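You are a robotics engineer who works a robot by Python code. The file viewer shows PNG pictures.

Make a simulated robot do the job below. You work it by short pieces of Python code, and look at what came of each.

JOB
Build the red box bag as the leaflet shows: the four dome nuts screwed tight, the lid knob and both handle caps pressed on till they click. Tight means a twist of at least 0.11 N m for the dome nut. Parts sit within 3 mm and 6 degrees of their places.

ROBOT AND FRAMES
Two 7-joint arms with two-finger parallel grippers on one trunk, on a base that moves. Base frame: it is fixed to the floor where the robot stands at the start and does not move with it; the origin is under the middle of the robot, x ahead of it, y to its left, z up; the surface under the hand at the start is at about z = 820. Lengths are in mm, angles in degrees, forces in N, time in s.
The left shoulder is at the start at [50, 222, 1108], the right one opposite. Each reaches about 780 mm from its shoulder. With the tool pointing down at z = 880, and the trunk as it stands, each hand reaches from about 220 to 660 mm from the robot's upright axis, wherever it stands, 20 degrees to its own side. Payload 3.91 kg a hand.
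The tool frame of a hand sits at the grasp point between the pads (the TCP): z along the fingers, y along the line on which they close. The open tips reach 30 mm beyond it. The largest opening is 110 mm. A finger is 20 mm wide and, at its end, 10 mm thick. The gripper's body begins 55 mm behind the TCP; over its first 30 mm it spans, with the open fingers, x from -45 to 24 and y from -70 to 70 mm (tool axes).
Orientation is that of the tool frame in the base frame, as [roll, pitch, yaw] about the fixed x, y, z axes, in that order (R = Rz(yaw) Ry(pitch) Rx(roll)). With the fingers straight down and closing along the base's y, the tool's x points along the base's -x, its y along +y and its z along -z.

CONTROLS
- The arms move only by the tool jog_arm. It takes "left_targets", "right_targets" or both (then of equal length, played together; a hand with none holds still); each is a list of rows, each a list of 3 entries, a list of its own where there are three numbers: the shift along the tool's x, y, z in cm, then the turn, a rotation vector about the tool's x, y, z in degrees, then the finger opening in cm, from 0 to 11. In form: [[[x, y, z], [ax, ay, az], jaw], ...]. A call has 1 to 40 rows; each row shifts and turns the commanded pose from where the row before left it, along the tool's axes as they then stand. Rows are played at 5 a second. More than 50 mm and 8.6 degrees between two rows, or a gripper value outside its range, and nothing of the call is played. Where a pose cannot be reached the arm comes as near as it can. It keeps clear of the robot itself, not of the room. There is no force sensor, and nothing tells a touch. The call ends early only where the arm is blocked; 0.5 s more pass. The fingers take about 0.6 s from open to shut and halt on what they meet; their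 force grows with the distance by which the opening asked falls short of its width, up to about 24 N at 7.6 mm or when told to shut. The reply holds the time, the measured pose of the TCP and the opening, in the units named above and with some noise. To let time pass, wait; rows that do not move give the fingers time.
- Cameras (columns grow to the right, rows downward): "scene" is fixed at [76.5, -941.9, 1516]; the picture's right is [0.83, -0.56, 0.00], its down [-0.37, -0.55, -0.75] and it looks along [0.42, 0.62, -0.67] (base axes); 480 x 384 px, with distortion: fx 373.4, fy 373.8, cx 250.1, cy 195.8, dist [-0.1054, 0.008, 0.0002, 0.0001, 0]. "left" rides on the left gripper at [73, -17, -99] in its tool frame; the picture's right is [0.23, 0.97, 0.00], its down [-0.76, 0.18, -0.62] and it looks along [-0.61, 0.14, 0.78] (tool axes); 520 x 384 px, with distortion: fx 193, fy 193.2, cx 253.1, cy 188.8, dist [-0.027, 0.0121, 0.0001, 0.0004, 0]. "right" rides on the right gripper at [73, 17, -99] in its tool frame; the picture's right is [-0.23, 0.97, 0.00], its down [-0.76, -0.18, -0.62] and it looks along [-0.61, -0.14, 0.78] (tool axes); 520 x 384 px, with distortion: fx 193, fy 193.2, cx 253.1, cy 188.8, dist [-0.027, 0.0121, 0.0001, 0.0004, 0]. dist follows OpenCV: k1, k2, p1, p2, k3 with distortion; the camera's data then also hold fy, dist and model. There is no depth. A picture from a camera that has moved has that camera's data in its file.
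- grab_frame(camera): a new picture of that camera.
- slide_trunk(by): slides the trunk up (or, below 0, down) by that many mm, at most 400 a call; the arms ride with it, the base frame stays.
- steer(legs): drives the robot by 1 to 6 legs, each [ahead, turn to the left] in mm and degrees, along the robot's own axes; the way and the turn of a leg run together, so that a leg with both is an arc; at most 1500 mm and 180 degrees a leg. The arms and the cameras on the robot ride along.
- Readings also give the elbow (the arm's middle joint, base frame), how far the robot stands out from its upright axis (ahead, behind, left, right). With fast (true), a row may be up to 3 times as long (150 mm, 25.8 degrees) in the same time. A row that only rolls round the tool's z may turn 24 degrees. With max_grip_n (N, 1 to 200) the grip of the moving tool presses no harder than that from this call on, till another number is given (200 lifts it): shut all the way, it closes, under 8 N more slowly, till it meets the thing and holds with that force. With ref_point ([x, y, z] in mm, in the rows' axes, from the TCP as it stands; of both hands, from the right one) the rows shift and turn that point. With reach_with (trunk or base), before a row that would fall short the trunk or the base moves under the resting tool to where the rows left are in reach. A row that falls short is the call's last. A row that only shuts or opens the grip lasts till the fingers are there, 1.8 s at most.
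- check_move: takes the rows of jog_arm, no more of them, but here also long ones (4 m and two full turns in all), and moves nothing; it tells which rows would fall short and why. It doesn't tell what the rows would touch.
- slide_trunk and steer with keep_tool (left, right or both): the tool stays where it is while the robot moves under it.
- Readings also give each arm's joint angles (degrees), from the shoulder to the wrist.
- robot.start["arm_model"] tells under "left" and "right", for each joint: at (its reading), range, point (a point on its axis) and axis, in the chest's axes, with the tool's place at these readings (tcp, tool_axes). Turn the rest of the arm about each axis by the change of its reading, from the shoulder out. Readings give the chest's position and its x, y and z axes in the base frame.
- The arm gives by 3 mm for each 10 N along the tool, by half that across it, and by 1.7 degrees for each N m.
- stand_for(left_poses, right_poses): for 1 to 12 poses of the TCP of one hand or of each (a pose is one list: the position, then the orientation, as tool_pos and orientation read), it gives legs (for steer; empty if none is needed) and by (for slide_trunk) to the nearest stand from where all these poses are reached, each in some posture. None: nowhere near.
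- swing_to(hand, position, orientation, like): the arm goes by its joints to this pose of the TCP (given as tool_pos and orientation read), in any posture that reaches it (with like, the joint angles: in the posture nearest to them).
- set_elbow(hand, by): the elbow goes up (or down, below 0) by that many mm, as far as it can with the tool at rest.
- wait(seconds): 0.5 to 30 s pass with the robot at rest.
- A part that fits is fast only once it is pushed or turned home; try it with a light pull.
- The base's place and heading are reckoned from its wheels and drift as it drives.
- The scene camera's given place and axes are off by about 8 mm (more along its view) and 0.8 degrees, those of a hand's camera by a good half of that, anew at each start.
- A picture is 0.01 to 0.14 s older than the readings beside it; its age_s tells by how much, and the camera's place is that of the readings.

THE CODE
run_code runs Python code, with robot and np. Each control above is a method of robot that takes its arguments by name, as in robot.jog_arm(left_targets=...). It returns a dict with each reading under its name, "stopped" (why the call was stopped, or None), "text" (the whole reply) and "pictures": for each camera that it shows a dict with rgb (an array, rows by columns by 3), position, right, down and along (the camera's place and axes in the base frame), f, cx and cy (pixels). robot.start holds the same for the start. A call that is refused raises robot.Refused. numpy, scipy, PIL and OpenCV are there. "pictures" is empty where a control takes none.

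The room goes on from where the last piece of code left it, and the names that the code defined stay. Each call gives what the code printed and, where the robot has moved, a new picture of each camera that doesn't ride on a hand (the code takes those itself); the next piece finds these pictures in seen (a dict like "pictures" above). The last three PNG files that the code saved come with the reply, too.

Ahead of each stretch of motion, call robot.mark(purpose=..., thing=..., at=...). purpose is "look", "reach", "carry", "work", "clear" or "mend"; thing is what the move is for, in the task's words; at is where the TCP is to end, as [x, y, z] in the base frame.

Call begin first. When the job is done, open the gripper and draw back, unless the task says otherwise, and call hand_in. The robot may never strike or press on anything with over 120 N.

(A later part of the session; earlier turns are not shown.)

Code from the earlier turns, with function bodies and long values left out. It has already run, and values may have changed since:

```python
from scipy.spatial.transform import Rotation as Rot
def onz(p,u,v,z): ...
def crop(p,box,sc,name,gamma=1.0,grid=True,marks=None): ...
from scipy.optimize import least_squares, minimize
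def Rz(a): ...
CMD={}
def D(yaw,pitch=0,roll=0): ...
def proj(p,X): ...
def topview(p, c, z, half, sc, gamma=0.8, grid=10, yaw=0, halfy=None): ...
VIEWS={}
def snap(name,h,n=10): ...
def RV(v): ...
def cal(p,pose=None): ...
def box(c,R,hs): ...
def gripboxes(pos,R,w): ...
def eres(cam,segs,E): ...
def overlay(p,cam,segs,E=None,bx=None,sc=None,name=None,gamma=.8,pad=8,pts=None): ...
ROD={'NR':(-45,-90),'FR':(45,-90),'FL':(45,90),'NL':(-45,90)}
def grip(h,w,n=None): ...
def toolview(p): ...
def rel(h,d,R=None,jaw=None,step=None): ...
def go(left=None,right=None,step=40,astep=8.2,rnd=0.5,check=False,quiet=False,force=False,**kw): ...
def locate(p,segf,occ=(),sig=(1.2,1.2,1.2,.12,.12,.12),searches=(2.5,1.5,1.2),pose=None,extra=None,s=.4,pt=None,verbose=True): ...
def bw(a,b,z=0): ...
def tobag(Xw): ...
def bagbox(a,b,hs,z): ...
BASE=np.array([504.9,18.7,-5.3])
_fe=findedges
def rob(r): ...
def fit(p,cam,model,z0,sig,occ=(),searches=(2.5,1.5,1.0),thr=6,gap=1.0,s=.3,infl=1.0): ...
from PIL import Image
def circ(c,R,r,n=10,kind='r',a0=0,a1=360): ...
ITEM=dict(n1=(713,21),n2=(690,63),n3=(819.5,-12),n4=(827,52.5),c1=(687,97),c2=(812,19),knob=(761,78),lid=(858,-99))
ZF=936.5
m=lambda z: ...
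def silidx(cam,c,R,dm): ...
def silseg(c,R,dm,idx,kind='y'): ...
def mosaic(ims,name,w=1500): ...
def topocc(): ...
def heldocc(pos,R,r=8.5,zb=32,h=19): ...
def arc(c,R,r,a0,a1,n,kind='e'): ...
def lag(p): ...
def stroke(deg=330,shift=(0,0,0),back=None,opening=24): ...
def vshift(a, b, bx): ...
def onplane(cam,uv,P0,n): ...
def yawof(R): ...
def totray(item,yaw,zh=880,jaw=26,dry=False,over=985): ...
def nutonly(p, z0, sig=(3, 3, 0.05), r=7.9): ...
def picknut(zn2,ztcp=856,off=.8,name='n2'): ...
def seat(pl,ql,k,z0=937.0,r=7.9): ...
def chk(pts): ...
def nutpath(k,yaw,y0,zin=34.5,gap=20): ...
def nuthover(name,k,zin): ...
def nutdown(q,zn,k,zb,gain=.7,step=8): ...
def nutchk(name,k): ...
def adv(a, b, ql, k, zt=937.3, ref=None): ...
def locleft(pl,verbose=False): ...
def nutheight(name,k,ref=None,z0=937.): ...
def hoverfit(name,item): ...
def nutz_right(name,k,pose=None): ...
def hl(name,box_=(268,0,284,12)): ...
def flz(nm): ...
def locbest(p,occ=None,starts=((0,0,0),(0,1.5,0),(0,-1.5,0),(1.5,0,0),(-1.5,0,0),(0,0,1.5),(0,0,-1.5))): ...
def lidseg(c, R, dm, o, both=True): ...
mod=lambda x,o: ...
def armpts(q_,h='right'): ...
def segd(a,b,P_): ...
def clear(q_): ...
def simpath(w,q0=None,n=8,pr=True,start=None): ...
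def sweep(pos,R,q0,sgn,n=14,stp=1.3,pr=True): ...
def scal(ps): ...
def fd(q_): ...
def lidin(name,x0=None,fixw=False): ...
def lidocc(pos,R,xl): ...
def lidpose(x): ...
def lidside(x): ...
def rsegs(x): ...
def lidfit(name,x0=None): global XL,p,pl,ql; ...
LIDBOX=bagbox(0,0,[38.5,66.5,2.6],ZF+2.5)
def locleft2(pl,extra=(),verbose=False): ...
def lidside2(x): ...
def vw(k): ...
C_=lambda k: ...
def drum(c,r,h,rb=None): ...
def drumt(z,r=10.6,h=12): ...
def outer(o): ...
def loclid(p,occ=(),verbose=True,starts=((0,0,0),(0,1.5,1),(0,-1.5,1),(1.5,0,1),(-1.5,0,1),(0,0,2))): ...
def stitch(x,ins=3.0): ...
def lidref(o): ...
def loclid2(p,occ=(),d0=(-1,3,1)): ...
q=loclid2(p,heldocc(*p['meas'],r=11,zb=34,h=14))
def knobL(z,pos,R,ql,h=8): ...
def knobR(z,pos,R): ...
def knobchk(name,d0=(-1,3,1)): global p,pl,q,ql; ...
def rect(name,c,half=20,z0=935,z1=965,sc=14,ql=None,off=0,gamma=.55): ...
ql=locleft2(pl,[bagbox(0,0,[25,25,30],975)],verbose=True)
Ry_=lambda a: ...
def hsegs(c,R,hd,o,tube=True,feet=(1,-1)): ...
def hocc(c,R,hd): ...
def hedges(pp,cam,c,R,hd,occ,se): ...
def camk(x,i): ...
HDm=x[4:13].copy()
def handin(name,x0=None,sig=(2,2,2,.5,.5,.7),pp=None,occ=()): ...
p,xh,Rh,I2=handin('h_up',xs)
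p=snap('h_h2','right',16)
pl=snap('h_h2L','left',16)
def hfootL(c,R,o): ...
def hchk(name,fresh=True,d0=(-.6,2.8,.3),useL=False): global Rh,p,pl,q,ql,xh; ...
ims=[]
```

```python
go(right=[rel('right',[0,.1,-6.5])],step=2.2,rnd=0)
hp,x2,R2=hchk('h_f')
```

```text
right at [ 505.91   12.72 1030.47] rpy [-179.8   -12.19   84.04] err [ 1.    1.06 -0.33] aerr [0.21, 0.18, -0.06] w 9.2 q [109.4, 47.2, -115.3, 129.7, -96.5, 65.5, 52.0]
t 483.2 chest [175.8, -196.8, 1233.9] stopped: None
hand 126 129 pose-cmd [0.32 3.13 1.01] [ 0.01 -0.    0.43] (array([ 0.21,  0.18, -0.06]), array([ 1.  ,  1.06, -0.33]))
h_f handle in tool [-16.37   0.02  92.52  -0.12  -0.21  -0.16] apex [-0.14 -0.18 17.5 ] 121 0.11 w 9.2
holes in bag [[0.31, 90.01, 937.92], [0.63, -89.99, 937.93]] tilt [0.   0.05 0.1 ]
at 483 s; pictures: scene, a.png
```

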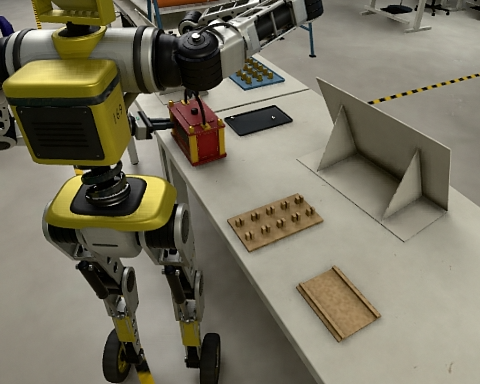

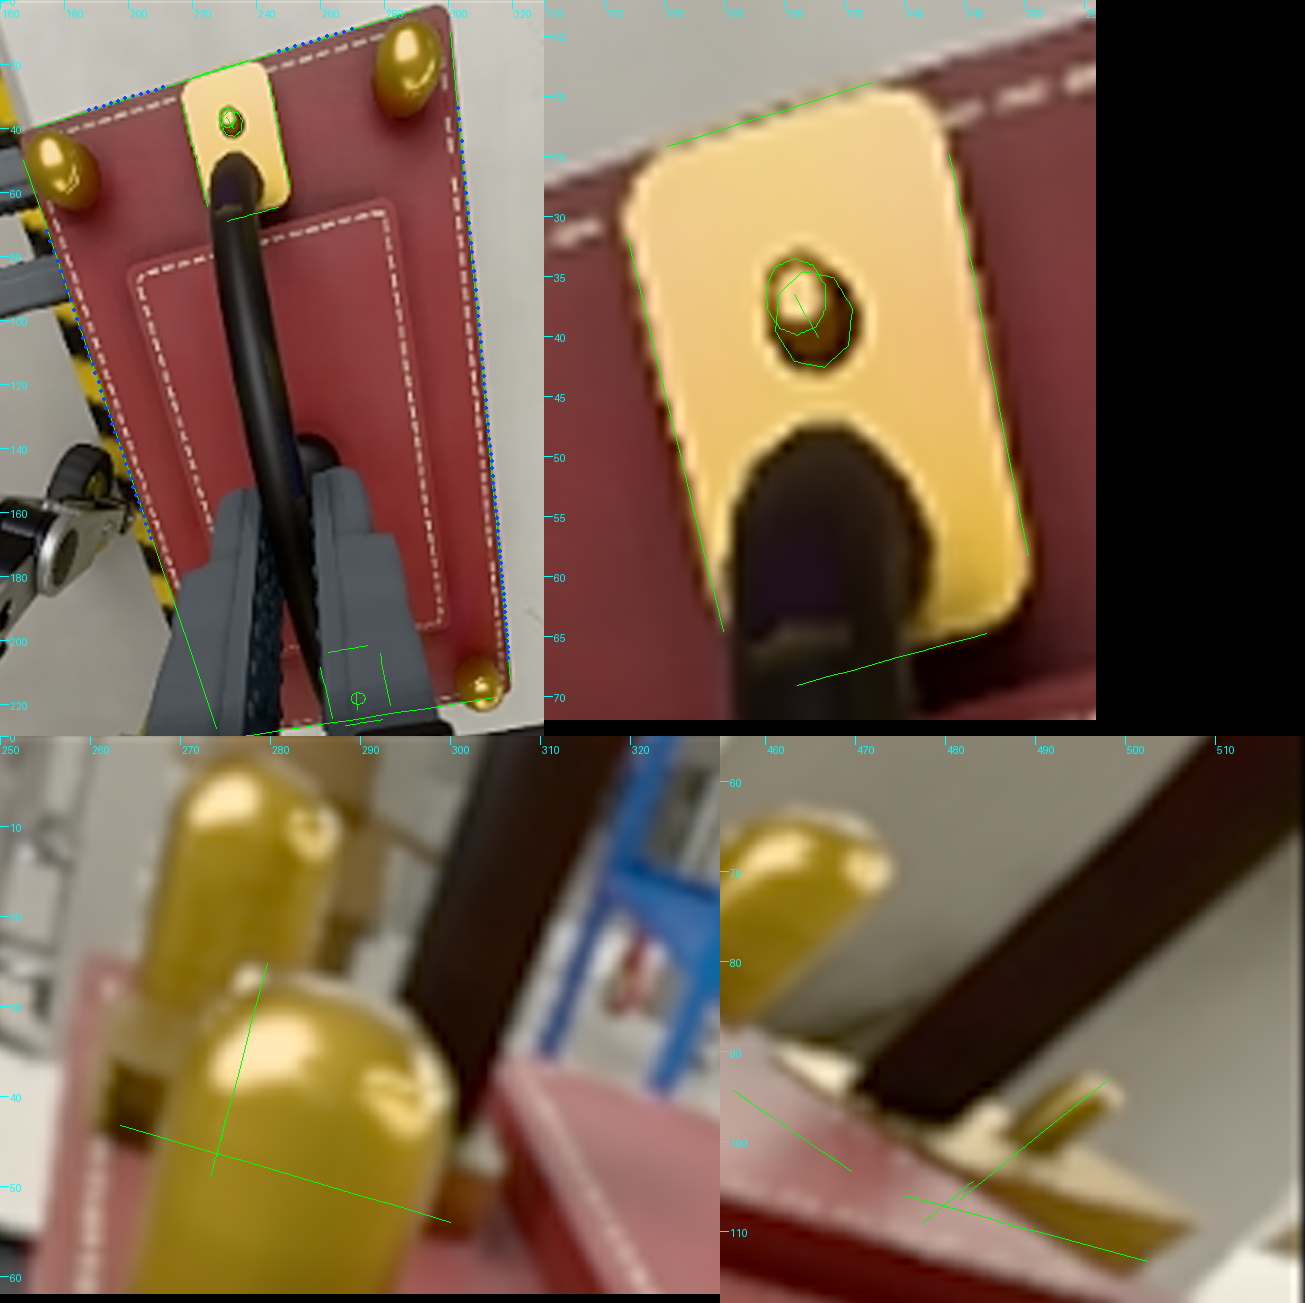

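```python
ims=[]
for k in ('h_h','h_o','k_h'):
    v=VIEWS[k];cm=cal(v,((v['meas'][0]+v['cmd'][0])/2,v['meas'][1]))
    ims.append(Image.fromarray(topview(v,(688,100),827.5,24,10,gamma=.5,grid=5)))
for k in ('h_o','k_h'):
    v=VIEWS[k];cm=cal(v,((v['meas'][0]+v['cmd'][0])/2,v['meas'][1]));u=proj(cm,[[688,97,826]])[0]
ims=[]
for k in ('h_h','h_o','k_h'):
    v=VIEWS[k];cm=cal(v,((v['meas'][0]+v['cmd'][0])/2,v['meas'][1]));cm['rgb']=v['rgb']
    ims.append(Image.fromarray(topview(cm,(688,100),827.5,24,10,gamma=.5,grid=5)))
    print(k,np.round(cm['position']))
mosaic(ims,'a.png')
```

```text
h_h [ 643.   72. 1050.]
h_o [ 642.   71. 1016.]
k_h [726. 136. 966.]
at 483 s; pictures: a.png
```

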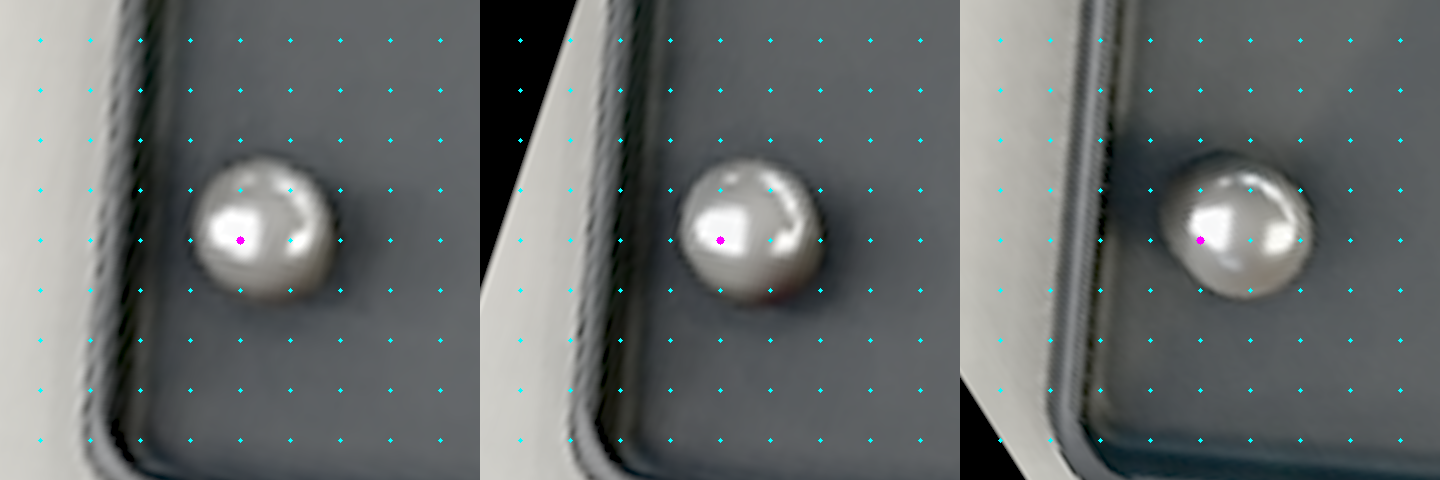

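```python
ITEM['c1']=(689.2,96.8)
robot.mark(purpose='clear',thing='handle',at=[504,6,1058])
grip('right',24,200)
c,Rc=CMD['right'];t=np.array([689.0,95.0,872.])
w=[(c-Rc[:,2]*28,None,24,14),(np.array([590,48,1050.]),D(85)@Ry_(7),24),(np.array([678,90,950.]),D(85.6),24),(t,D(85.6),24,24)]
robot.mark(purpose='reach',thing='handle cap',at=[689,96,853.5])
go(right=w,rnd=.35)
p=snap('c1_h','right',16);q=cal(p,((p['meas'][0]+p['cmd'][0])/2,p['meas'][1]));pl=snap('c1_hL','left',12);print(lag(p))
mosaic([overlay(p,q,drum([689.2,96.8,827],6.9,5.3),None,(225,125,280,180),12,None,gamma=.55),crop(p,(60,0,460,260),1.9,None,gamma=.7),crop(pl,(240,0,520,140),5,None,gamma=.65)],'a.png')
```

```text
right at [ 505.8    12.65 1030.4 ] rpy [-179.8   -12.16   84.04] err [ 0.89  0.99 -0.4 ] aerr [0.18, 0.18, -0.06] w 24.1 q [109.4, 47.2, -115.3, 129.6, -96.4, 65.5, 52.0]
t 483.8 chest [175.8, -196.8, 1233.9] stopped: None
right at [689.74  97.64 871.83] rpy [-179.95    0.01   85.5 ] err [ 0.74  2.64 -0.17] aerr [-0.01, 0.05, -0.1] w 24.1 q [82.9, 30.4, -114.9, 63.0, -82.1, 61.9, 0.0]
t 486.7 chest [176.5, -197.1, 1234.5] stopped: None
(array([-0.01,  0.05, -0.1 ]), array([ 0.74,  2.64, -0.17]))
at 487 s; pictures: scene, a.png
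```

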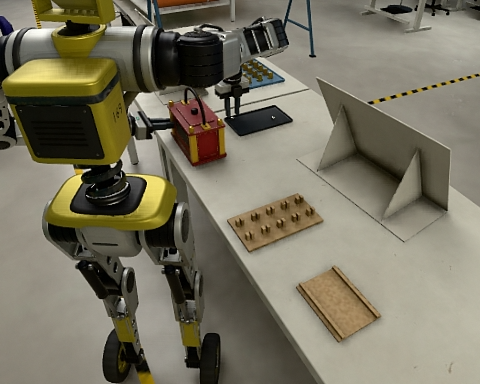

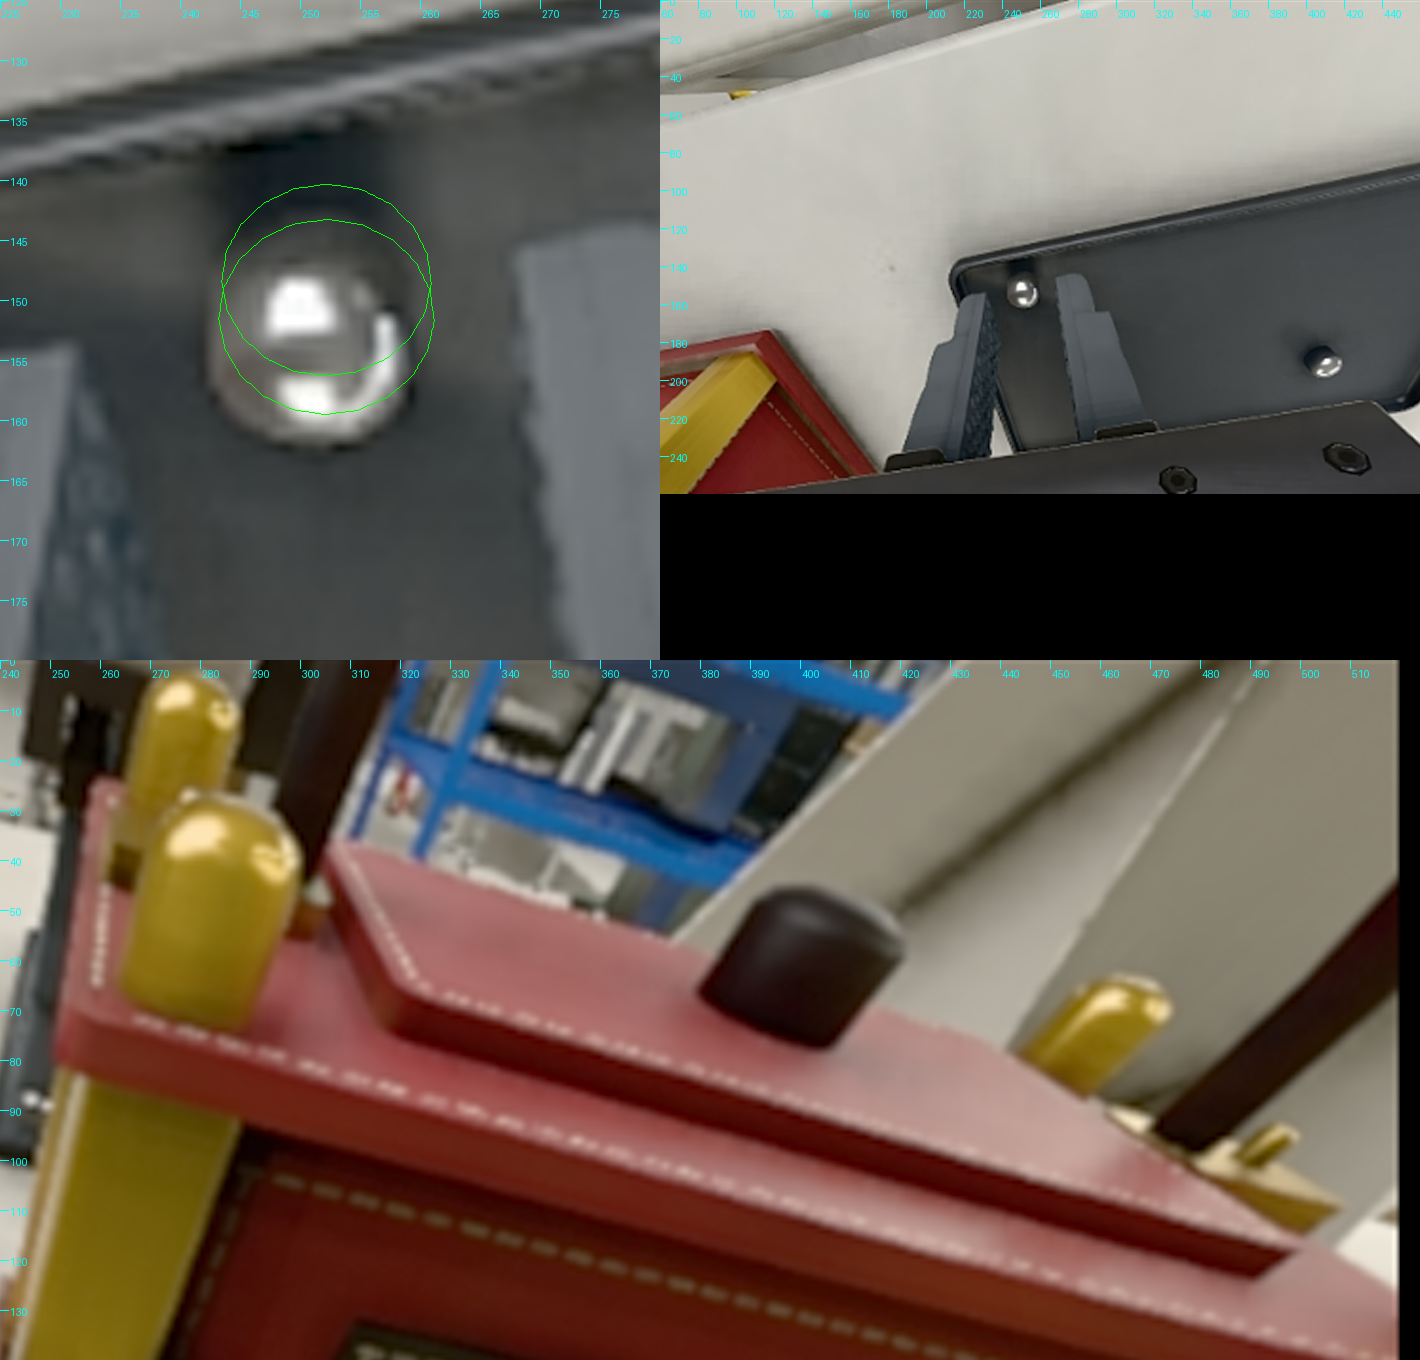

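```python
tv=toolview(p);zf=p['cmd'][0][2]-822.05
def ontool(tv,u,v,z): return onz(tv,u,v,z)
ct=ontool(tv,250.6,154.2,zf-5.5);print(ct.round(2),zf)
rim=ontool(tv,251,136,zf-6.2);print('rim',rim.round(2))
Rn=np.diag([1.,-1,-1]);CAP=[6.9,5,3.5]
z=np.r_[ct[:2],zf];sg=silseg(z,Rn,CAP,silidx(tv,z,Rn,CAP),'e')
c2=np.array([815,17,821.9]);sg2=silseg(c2,np.eye(3),CAP,silidx(q,c2,np.eye(3),CAP),'e')
mosaic([overlay(p,tv,sg,None,(235,135,267,167),20,None,gamma=.45),overlay(p,q,sg2,None,(392,174,428,206),20,None,gamma=.45)],'a.png')
```

```text
[-1.16 -1.84 44.45] 49.950000000000045
rim [13.5   1.92 43.75]
at 487 s; pictures: a.png
```

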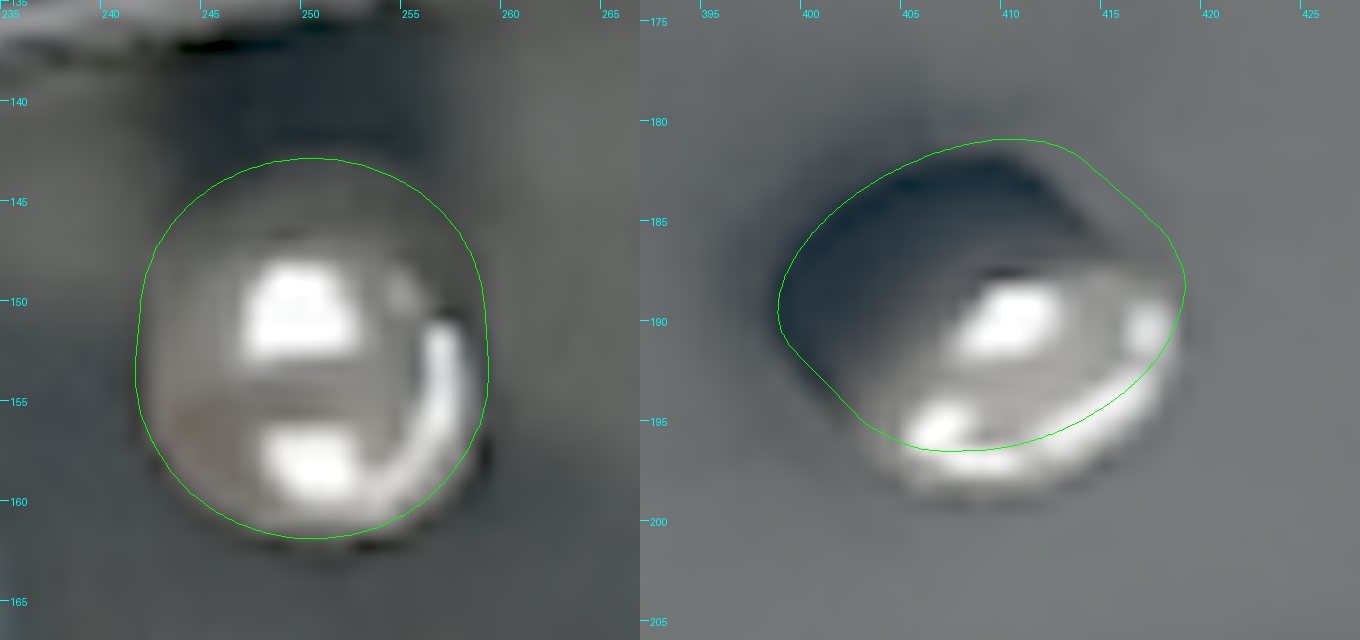

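```python
c,Rc=CMD['right'];d=Rc@[-.7,-1.5,0];t=np.r_[c[:2]+d[:2],855.0]
go(right=[(t+[0,0,9],None,22),(t,None,21)],step=8,rnd=0)
grip('right',0)
p=snap('c1_s','right',16);tv=toolview(p);print(lag(p))
z=np.array([-.5,-.2,33.0]);mosaic([overlay(p,tv,silseg(z,Rn,CAP,silidx(tv,z,Rn,CAP),'e'),None,(225,135,280,190),14,None,gamma=.5)],'a.png')
```

```text
right at [688.1   97.77 854.79] rpy [-179.95   -0.02   85.55] err [ 0.65  3.36 -0.21] aerr [0.02, 0.05, -0.05] w 21.3 q [81.0, 29.6, -115.0, 61.5, -82.5, 60.3, -0.2]
t 487.8 chest [176.5, -197.2, 1234.5] stopped: None
right at [688.02  97.77 854.69] rpy [-179.94   -0.02   85.57] err [ 0.57  3.36 -0.31] aerr [0.02, 0.06, -0.03] w 11.7 q [81.0, 29.6, -115.0, 61.6, -82.5, 60.3, -0.2]
t 488.3 chest [176.5, -197.2, 1234.5] stopped: None
(array([ 0.02,  0.06, -0.03]), array([ 0.57,  3.36, -0.31]))
at 488 s; pictures: scene, a.png
```

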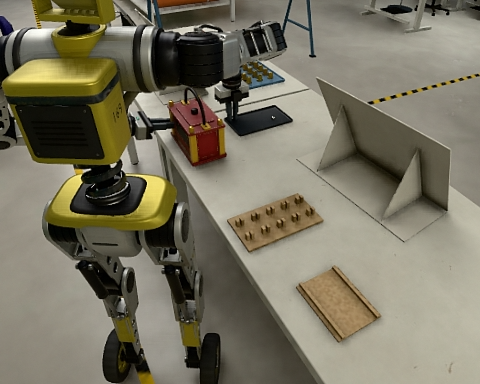

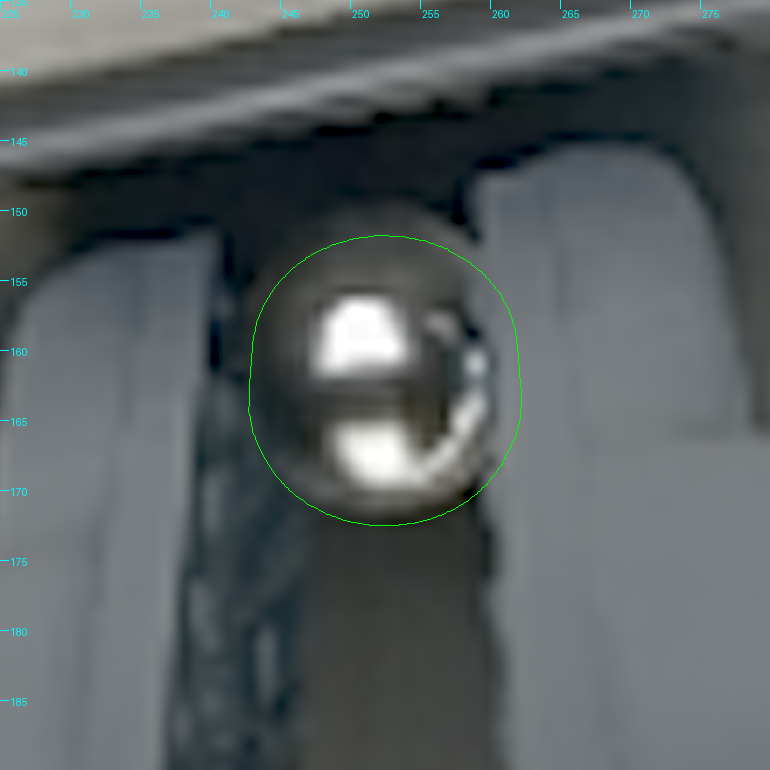

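```python
zc=np.array([.4,-.2,33.0]);RC=D(84.15)
c=CMD['right'][0].copy();t=bw(0,93,1000)-np.r_[(RC@zc)[:2],0]-[-.3,2.8,0];print(t)
w=[(np.r_[c[:2],895],None,None,22),(np.array([640,106,985.]),D(85),None),(np.r_[t[0]+35,t[1]+8,1016],RC,None),(t+[0,3,10],RC,None,18),(t,RC,None,10)]
robot.mark(purpose='carry',thing='handle cap',at=np.r_[t[0],t[1]-3,974.5].round(1).tolist())
go(right=w,rnd=.4)
p=snap('c1_h2','right',16);pl=snap('c1_h2L','left',14);print(lag(p))
mosaic([crop(p,(130,60,400,250),3,None,gamma=.8),crop(p,(228,125,278,180),11,None,gamma=.7),crop(pl,(240,0,340,70),8,None,gamma=.65)],'a.png')
```

```text
[ 514.09  107.76 1000.  ]
right at [ 514.69  109.42 1001.79] rpy [180.    -0.09  84.49] err [0.59 1.66 1.79] aerr [0.09, -0.01, 0.34] w 11.7 q [102.8, 25.3, -114.4, 96.7, -80.1, 70.3, 36.4]
t 491.0 chest [176.7, -197.5, 1230.9] stopped: None
(array([ 0.09, -0.01,  0.34]), array([0.59, 1.66, 1.79]))
at 491 s; pictures: scene, a.png
```

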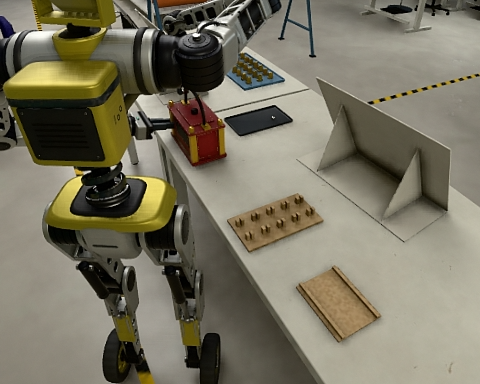

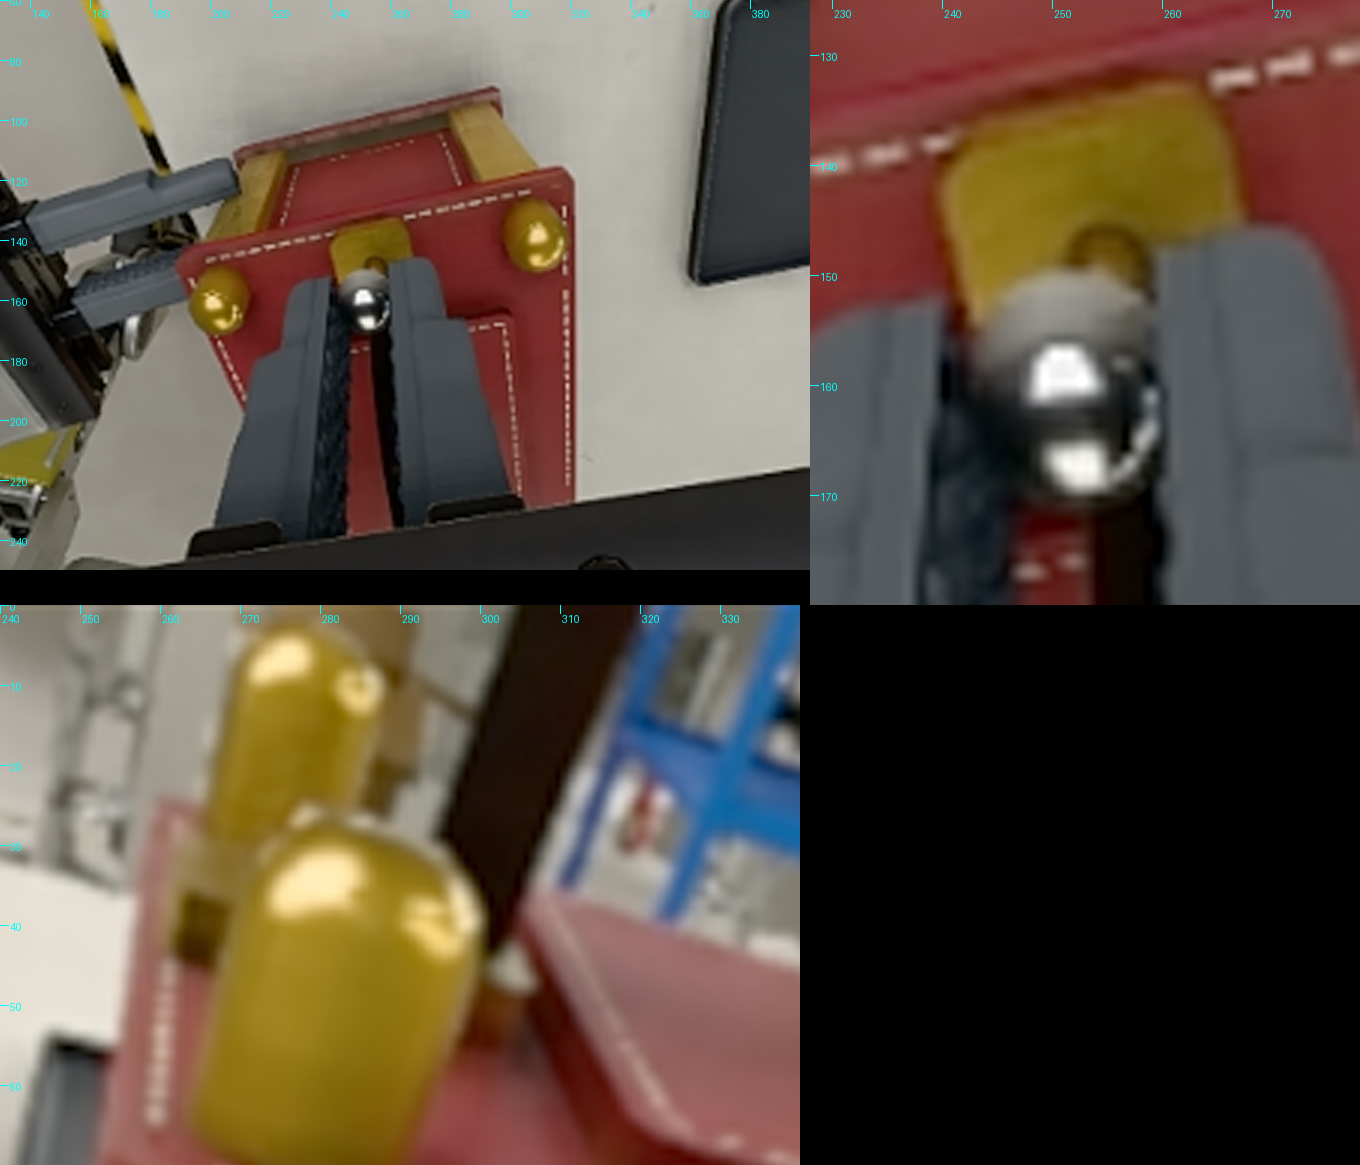

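```python
def fstitch(a,b):
    L=lambda u,v:bw(u,v,ZF)
    return [(L(-a,-b+4),L(-a,b-4),.5),(L(a,-b+4),L(a,b-4),.5),(L(-a+4,-b),L(a-4,-b),.5),(L(-a+4,b),L(a-4,b),.5)]
v=VIEWS['k_h2'];qq=loclid2(v,heldocc(*v['meas'],r=11,zb=34,h=14))
fs,E,st=fit(v,qq,lambda x:fstitch(*x),[54,99],[1,1],topocc()+gripboxes(*qq['pose'],v['w']),searches=(2,1.2,1.0),thr=25);print('frame stitches',fs.round(2),st)
HANDOCC=hocc(bw(0,0,938),Rz(BASE[2]+90),HDm)+[bagbox(0,s_*86,[11.5,16,2.6],939) for s_ in (-1,1)]+[bagbox(0,0,[12,12,9],950),LIDBOX]
def capref(o):
    S_=[s_ for s_ in outer(o) if abs(tobag((s_[0]+s_[1])/2)[0,0])>50]+fstitch(*fs)
    for k in ROD:
        c=bw(*ROD[k],ZF-.3);cam=dict(CAM0);S_+=silseg(c,np.eye(3),[7.95,10.2,7.35],silidx(cam,c,np.eye(3),[7.95,10.2,7.35]),'y')
    return S_
def capchk(name,s_,fresh=True,d0=(-.3,2.8,.8),fitcap=False):
    global p,pl,q,ql,CAM0,zc
    if fresh: p=snap(name,'right',16);pl=snap(name+'L','left',14)
    pos0=p['cmd'][0]+d0;Rm=p['meas'][1];CAM0=cal(p,(pos0,Rm));best=None
    occ=HANDOCC+heldocc(pos0,Rm,r=7,zb=33,h=9)+[bagbox(*ROD[k],[3.2,3.2,6],ZF+8) for k in ROD]
    for dd in ((0,0,0),(0,1.5,0),(0,-1.5,0),(1.5,0,0),(-1.5,0,0),(0,0,2)):
        q=locate(p,capref,occ,sig=(2.5,2.5,2.5,.12,.12,.4),searches=(2.5,1.5,1.0),pose=(pos0+dd,RV([0,0,.4])@Rm),verbose=False)
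        sc=(np.abs(eres(q,q['sg'],q['E']))<.3).sum()
        if best is None or sc>best[0]: best=(sc,q)
    sc,q=best;pos,R=q['pose'];print('hand',sc,len(q['E']),'pose-cmd',(pos-p['cmd'][0]).round(2),np.degrees(Rot.from_matrix(R@Rm.T).as_rotvec()).round(2),lag(p))
    mr=lambda z:arc(pos+R@z,R,6.5,-40,65,8,'e');Er=None
    if fitcap:
        gb=[box(pos+R@[0,t_*(p['w']/2+5.5),0],R,[10.2,5.3,30.2]) for t_ in (-1,1)];z=zc.copy();z0=z.copy()
        for se in (2.5,1.5,1.0):
            Er=_fe(p,q,mr(z),gb,se,5,.5,.3);z=least_squares(lambda z:np.r_[rob(eres(q,mr(z),Er)/.3),(z-z0)/[1.5,.25,.02]],z).x
        zc=z;print('cap in hand',z.round(2),len(Er))
    fb=tobag(pos+R@zc)[0];print('cap foot in bag',fb.round(2),'cmd z',(p['cmd'][0][2]-zc[2]).round(2))
    stu=[(bw(0,s_*90,941.5),bw(0,s_*90,947.3),'e')]+circ(bw(0,s_*90,941.4),np.eye(3),2.7,12,'e')
    ql=locleft2(pl,[bagbox(0,0,[25,25,30],975)]+HANDOCC+gripboxes(pos,R,p['w']));c=pos+R@zc;u=proj(ql,[bw(0,s_*90,949)])[0];cs=silseg(c,np.eye(3),[6.5,5.5,3.5],silidx(ql,c,np.eye(3),[6.5,5.5,3.5]))
    mosaic([overlay(p,q,q['sg'],q['E'],(160,90,360,250),3.6,None),overlay(p,q,mr(zc)+stu,Er,(230,128,276,176),12,None,gamma=.7),overlay(pl,ql,cs+stu[:1],None,(int(u[0]-30),max(int(u[1]-28),0),int(u[0]+22),int(u[1]+22)),12,None,gamma=.65),crop(pl,(int(u[0]-30),max(int(u[1]-28),0),int(u[0]+22),int(u[1]+22)),12,None,gamma=.65)],'a.png')
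    return fb
fb=capchk('c1_h2',1,fresh=False,fitcap=True)
```

```text
loclid2 308 310 pose-cmd [-1.32  3.92  0.67] [ 0.1  -0.07  0.43] bag [[ -0.92   3.32 997.67]]
frame stitches [54.43 99.49] (417, 0.1)
hand 104 141 pose-cmd [-0.32  4.13  1.  ] [-0.02  0.36  0.2 ] (array([ 0.09, -0.01,  0.34]), array([0.59, 1.66, 1.79]))
cap in hand [ 1.7  -0.22 33.  ] 27
cap foot in bag [ -0.38  95.64 968.01] cmd z 967.0
at 491 s; pictures: a.png
```

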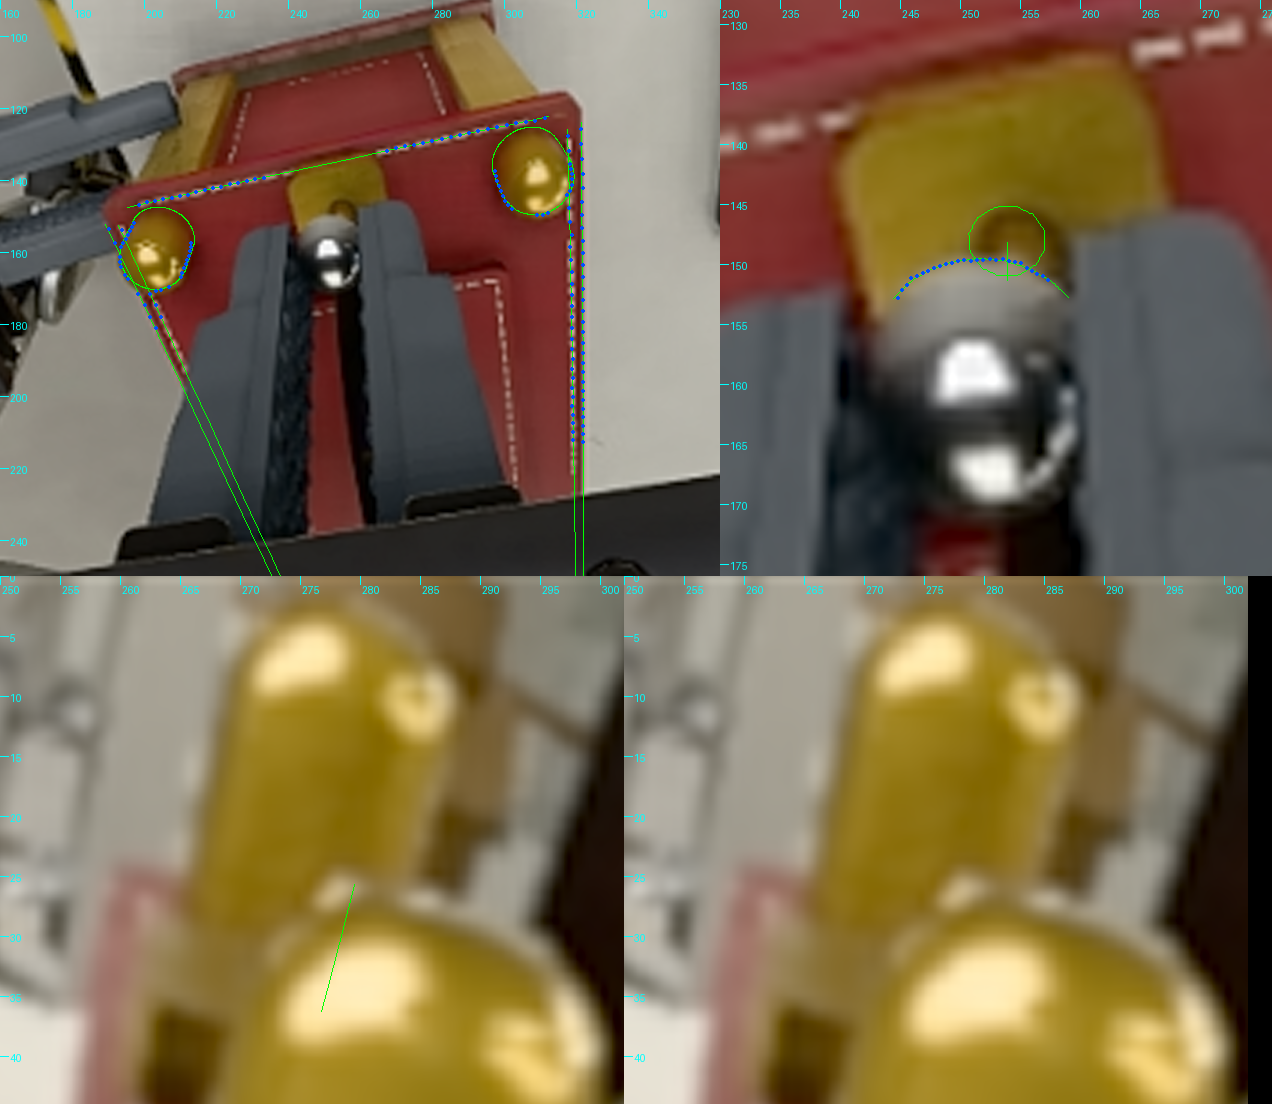

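```python
e=Rz(BASE[2])@[.45,-5.1,950.5-968.0]
go(right=[rel('right',e*[.7,.7,.5]),rel('right',e)],step=7,rnd=0)
fb=capchk('c1_d',1,d0=(-.3,3.8,.8),fitcap=False)
```

```text
right at [514.23 104.13 983.04] rpy [-179.98   -0.05   84.56] err [0.18 1.48 0.54] aerr [0.05, 0.01, 0.41] w 11.7 q [101.1, 25.7, -115.5, 97.7, -82.3, 68.4, 37.4]
t 492.1 chest [176.7, -197.6, 1231.0] stopped: None
hand 91 154 pose-cmd [-0.5   3.65  0.55] [-0.02  0.44  0.06] (array([0.05, 0.01, 0.41]), array([0.18, 1.48, 0.54]))
cap foot in bag [ -0.12  90.02 950.05] cmd z 949.5
at 492 s; pictures: scene, a.png
```

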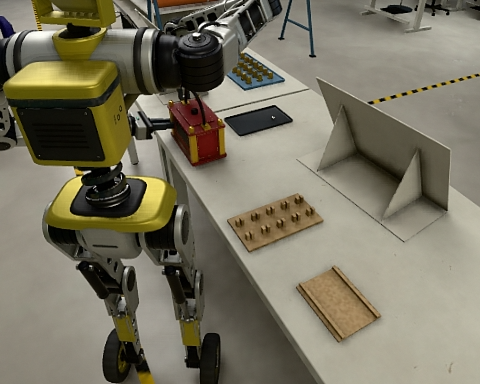

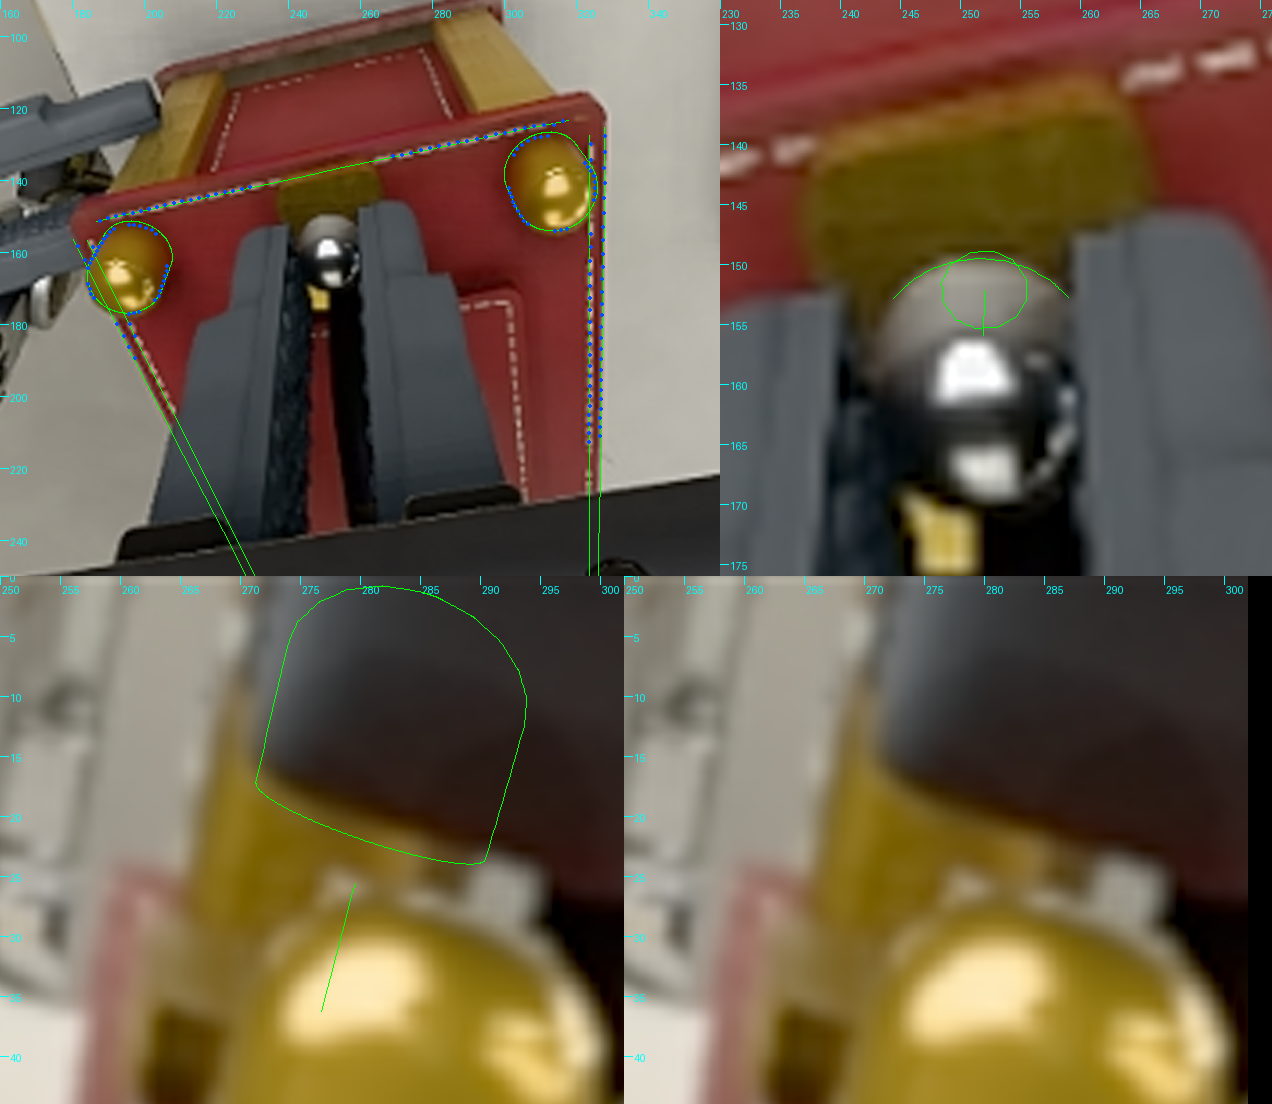

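```python
robot.mark(purpose='work',thing='handle cap',at=np.r_[CMD['right'][0][:2],974].round(1).tolist())
go(right=[rel('right',[0.1,0,-9.3])],step=2.4,rnd=0)
fb=capchk('c1_e',1,d0=(-.4,3.7,1.3))
```

```text
right at [513.69 103.19 973.96] rpy [179.98   0.05  84.49] err [-0.47  0.54  0.76] aerr [-0.05, -0.01, 0.34] w 11.7 q [100.2, 25.4, -115.9, 97.0, -82.9, 67.8, 37.2]
t 493.1 chest [176.5, -197.9, 1231.1] stopped: None
hand 90 142 pose-cmd [-0.16  3.88  1.87] [-0.07  0.46  0.12] (array([-0.05, -0.01,  0.34]), array([-0.47,  0.54,  0.76]))
cap foot in bag [  0.31  90.21 942.07] cmd z 940.2
at 493 s; pictures: scene, a.png
```

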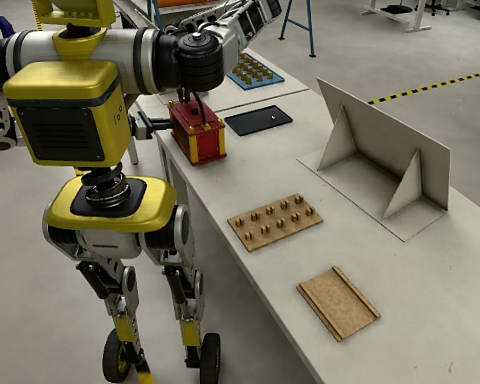

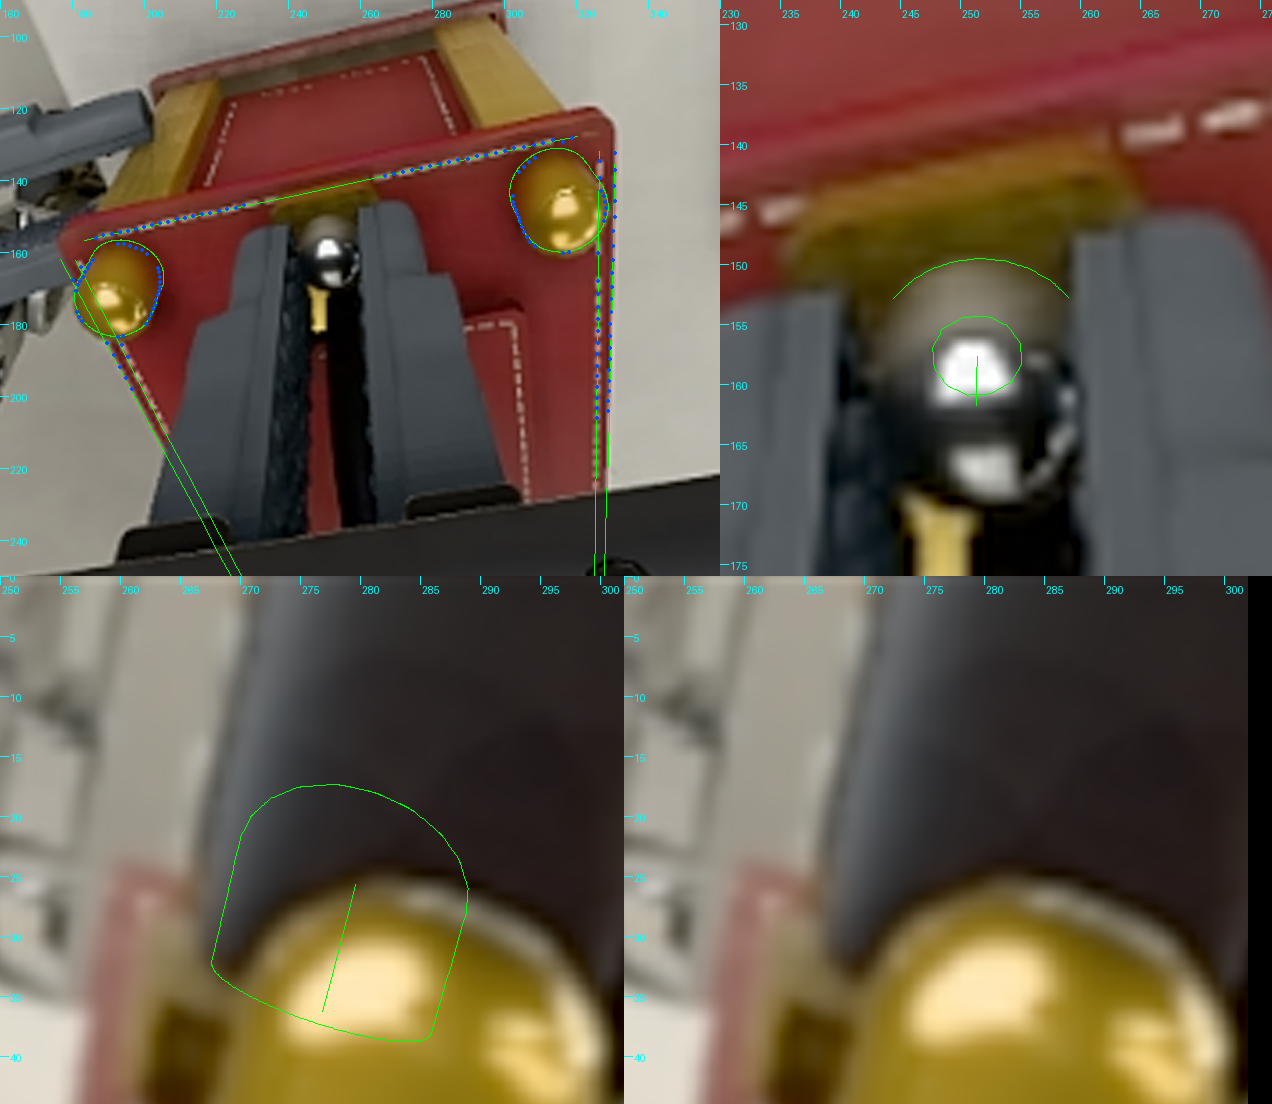

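```python
go(right=[rel('right',[0,0,-6.0])],step=1.5,rnd=0)
fb=capchk('c1_p',1,d0=(-.3,3.8,7))
```

```text
right at [515.15 103.93 972.1 ] rpy [179.8   -0.19  84.33] err [1.   1.29 4.9 ] aerr [0.17, -0.22, 0.18] w 11.7 q [100.0, 25.5, -116.0, 97.3, -83.4, 67.5, 37.6]
t 493.9 chest [176.5, -198.0, 1231.0] stopped: None
hand 95 134 pose-cmd [-0.29  3.4   7.23] [-0.05  0.44  0.28] (array([ 0.17, -0.22,  0.18]), array([1.  , 1.29, 4.9 ]))
cap foot in bag [  0.35  89.86 941.44] cmd z 934.2
at 494 s; pictures: scene, a.png
```

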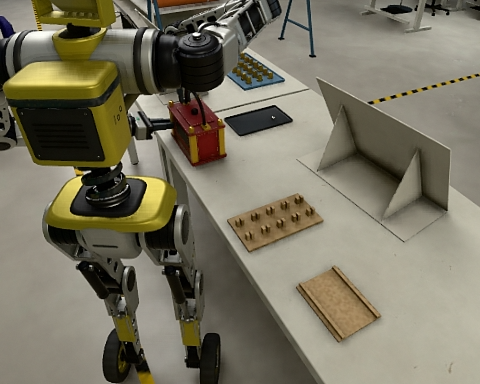

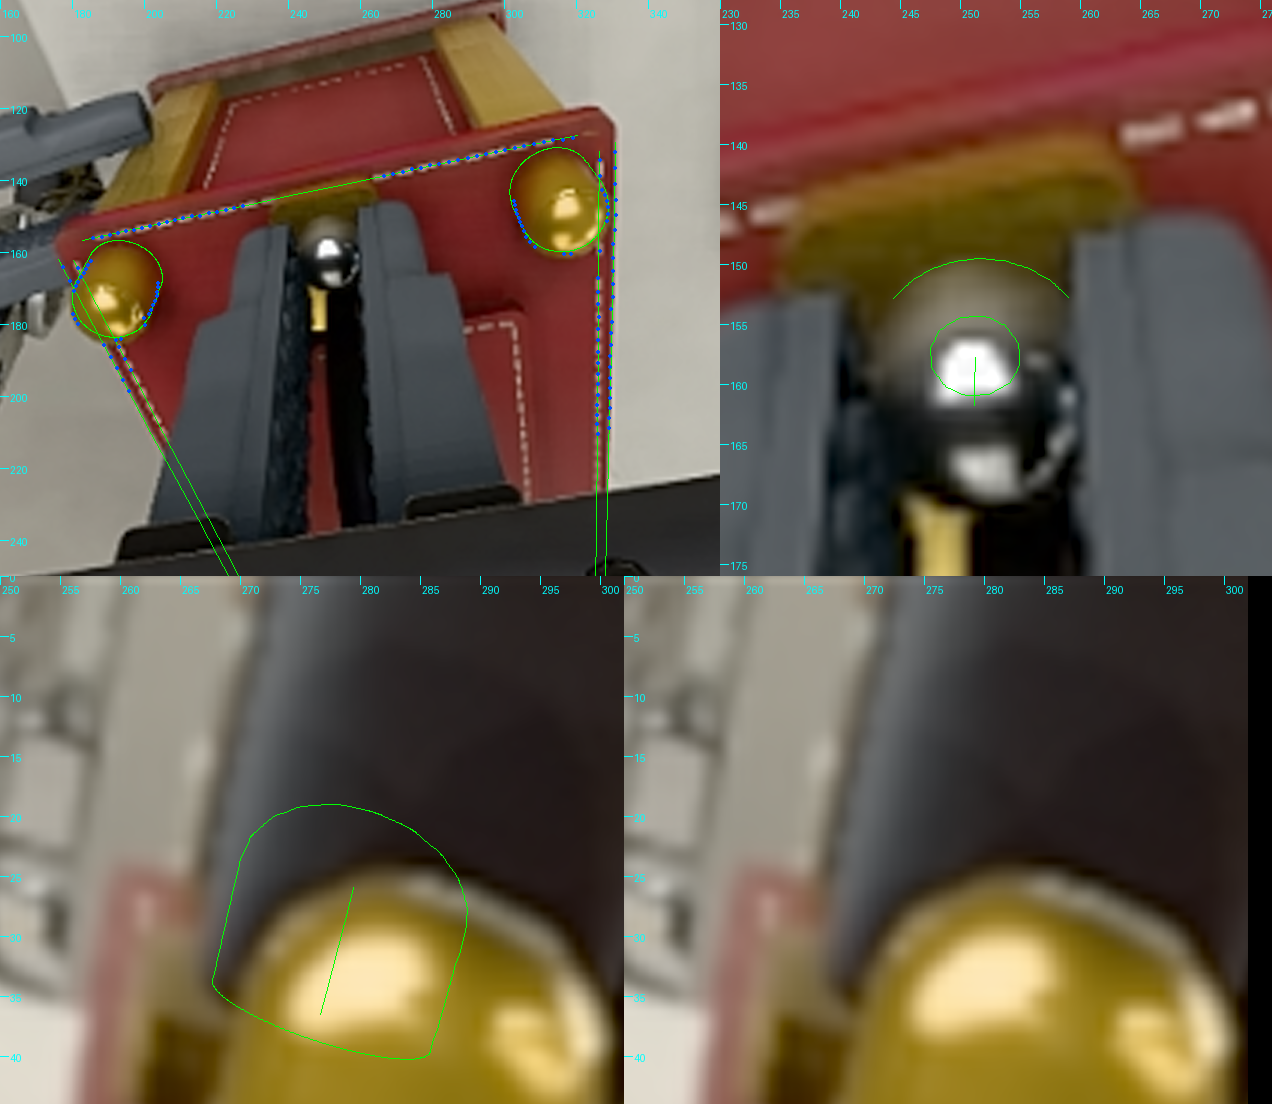

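```python
go(right=[rel('right',[0,0,8.5])],step=2.9,rnd=0)
fb=capchk('c1_u',1,d0=(-.3,3.8,0))
```

```text
right at [514.36 103.95 973.94] rpy [-179.93    0.02   84.51] err [ 0.21  1.3  -1.76] aerr [-0.01, 0.07, 0.36] w 11.7 q [100.1, 25.5, -115.9, 97.3, -83.1, 67.8, 37.4]
t 494.7 chest [176.8, -197.2, 1230.8] stopped: None
hand 103 134 pose-cmd [-0.47  3.63 -0.94] [-0.07  0.03  0.1 ] (array([-0.01,  0.07,  0.36]), array([ 0.21,  1.3 , -1.76]))
cap foot in bag [  0.22  89.96 941.76] cmd z 942.7
at 495 s; pictures: scene, a.png
```

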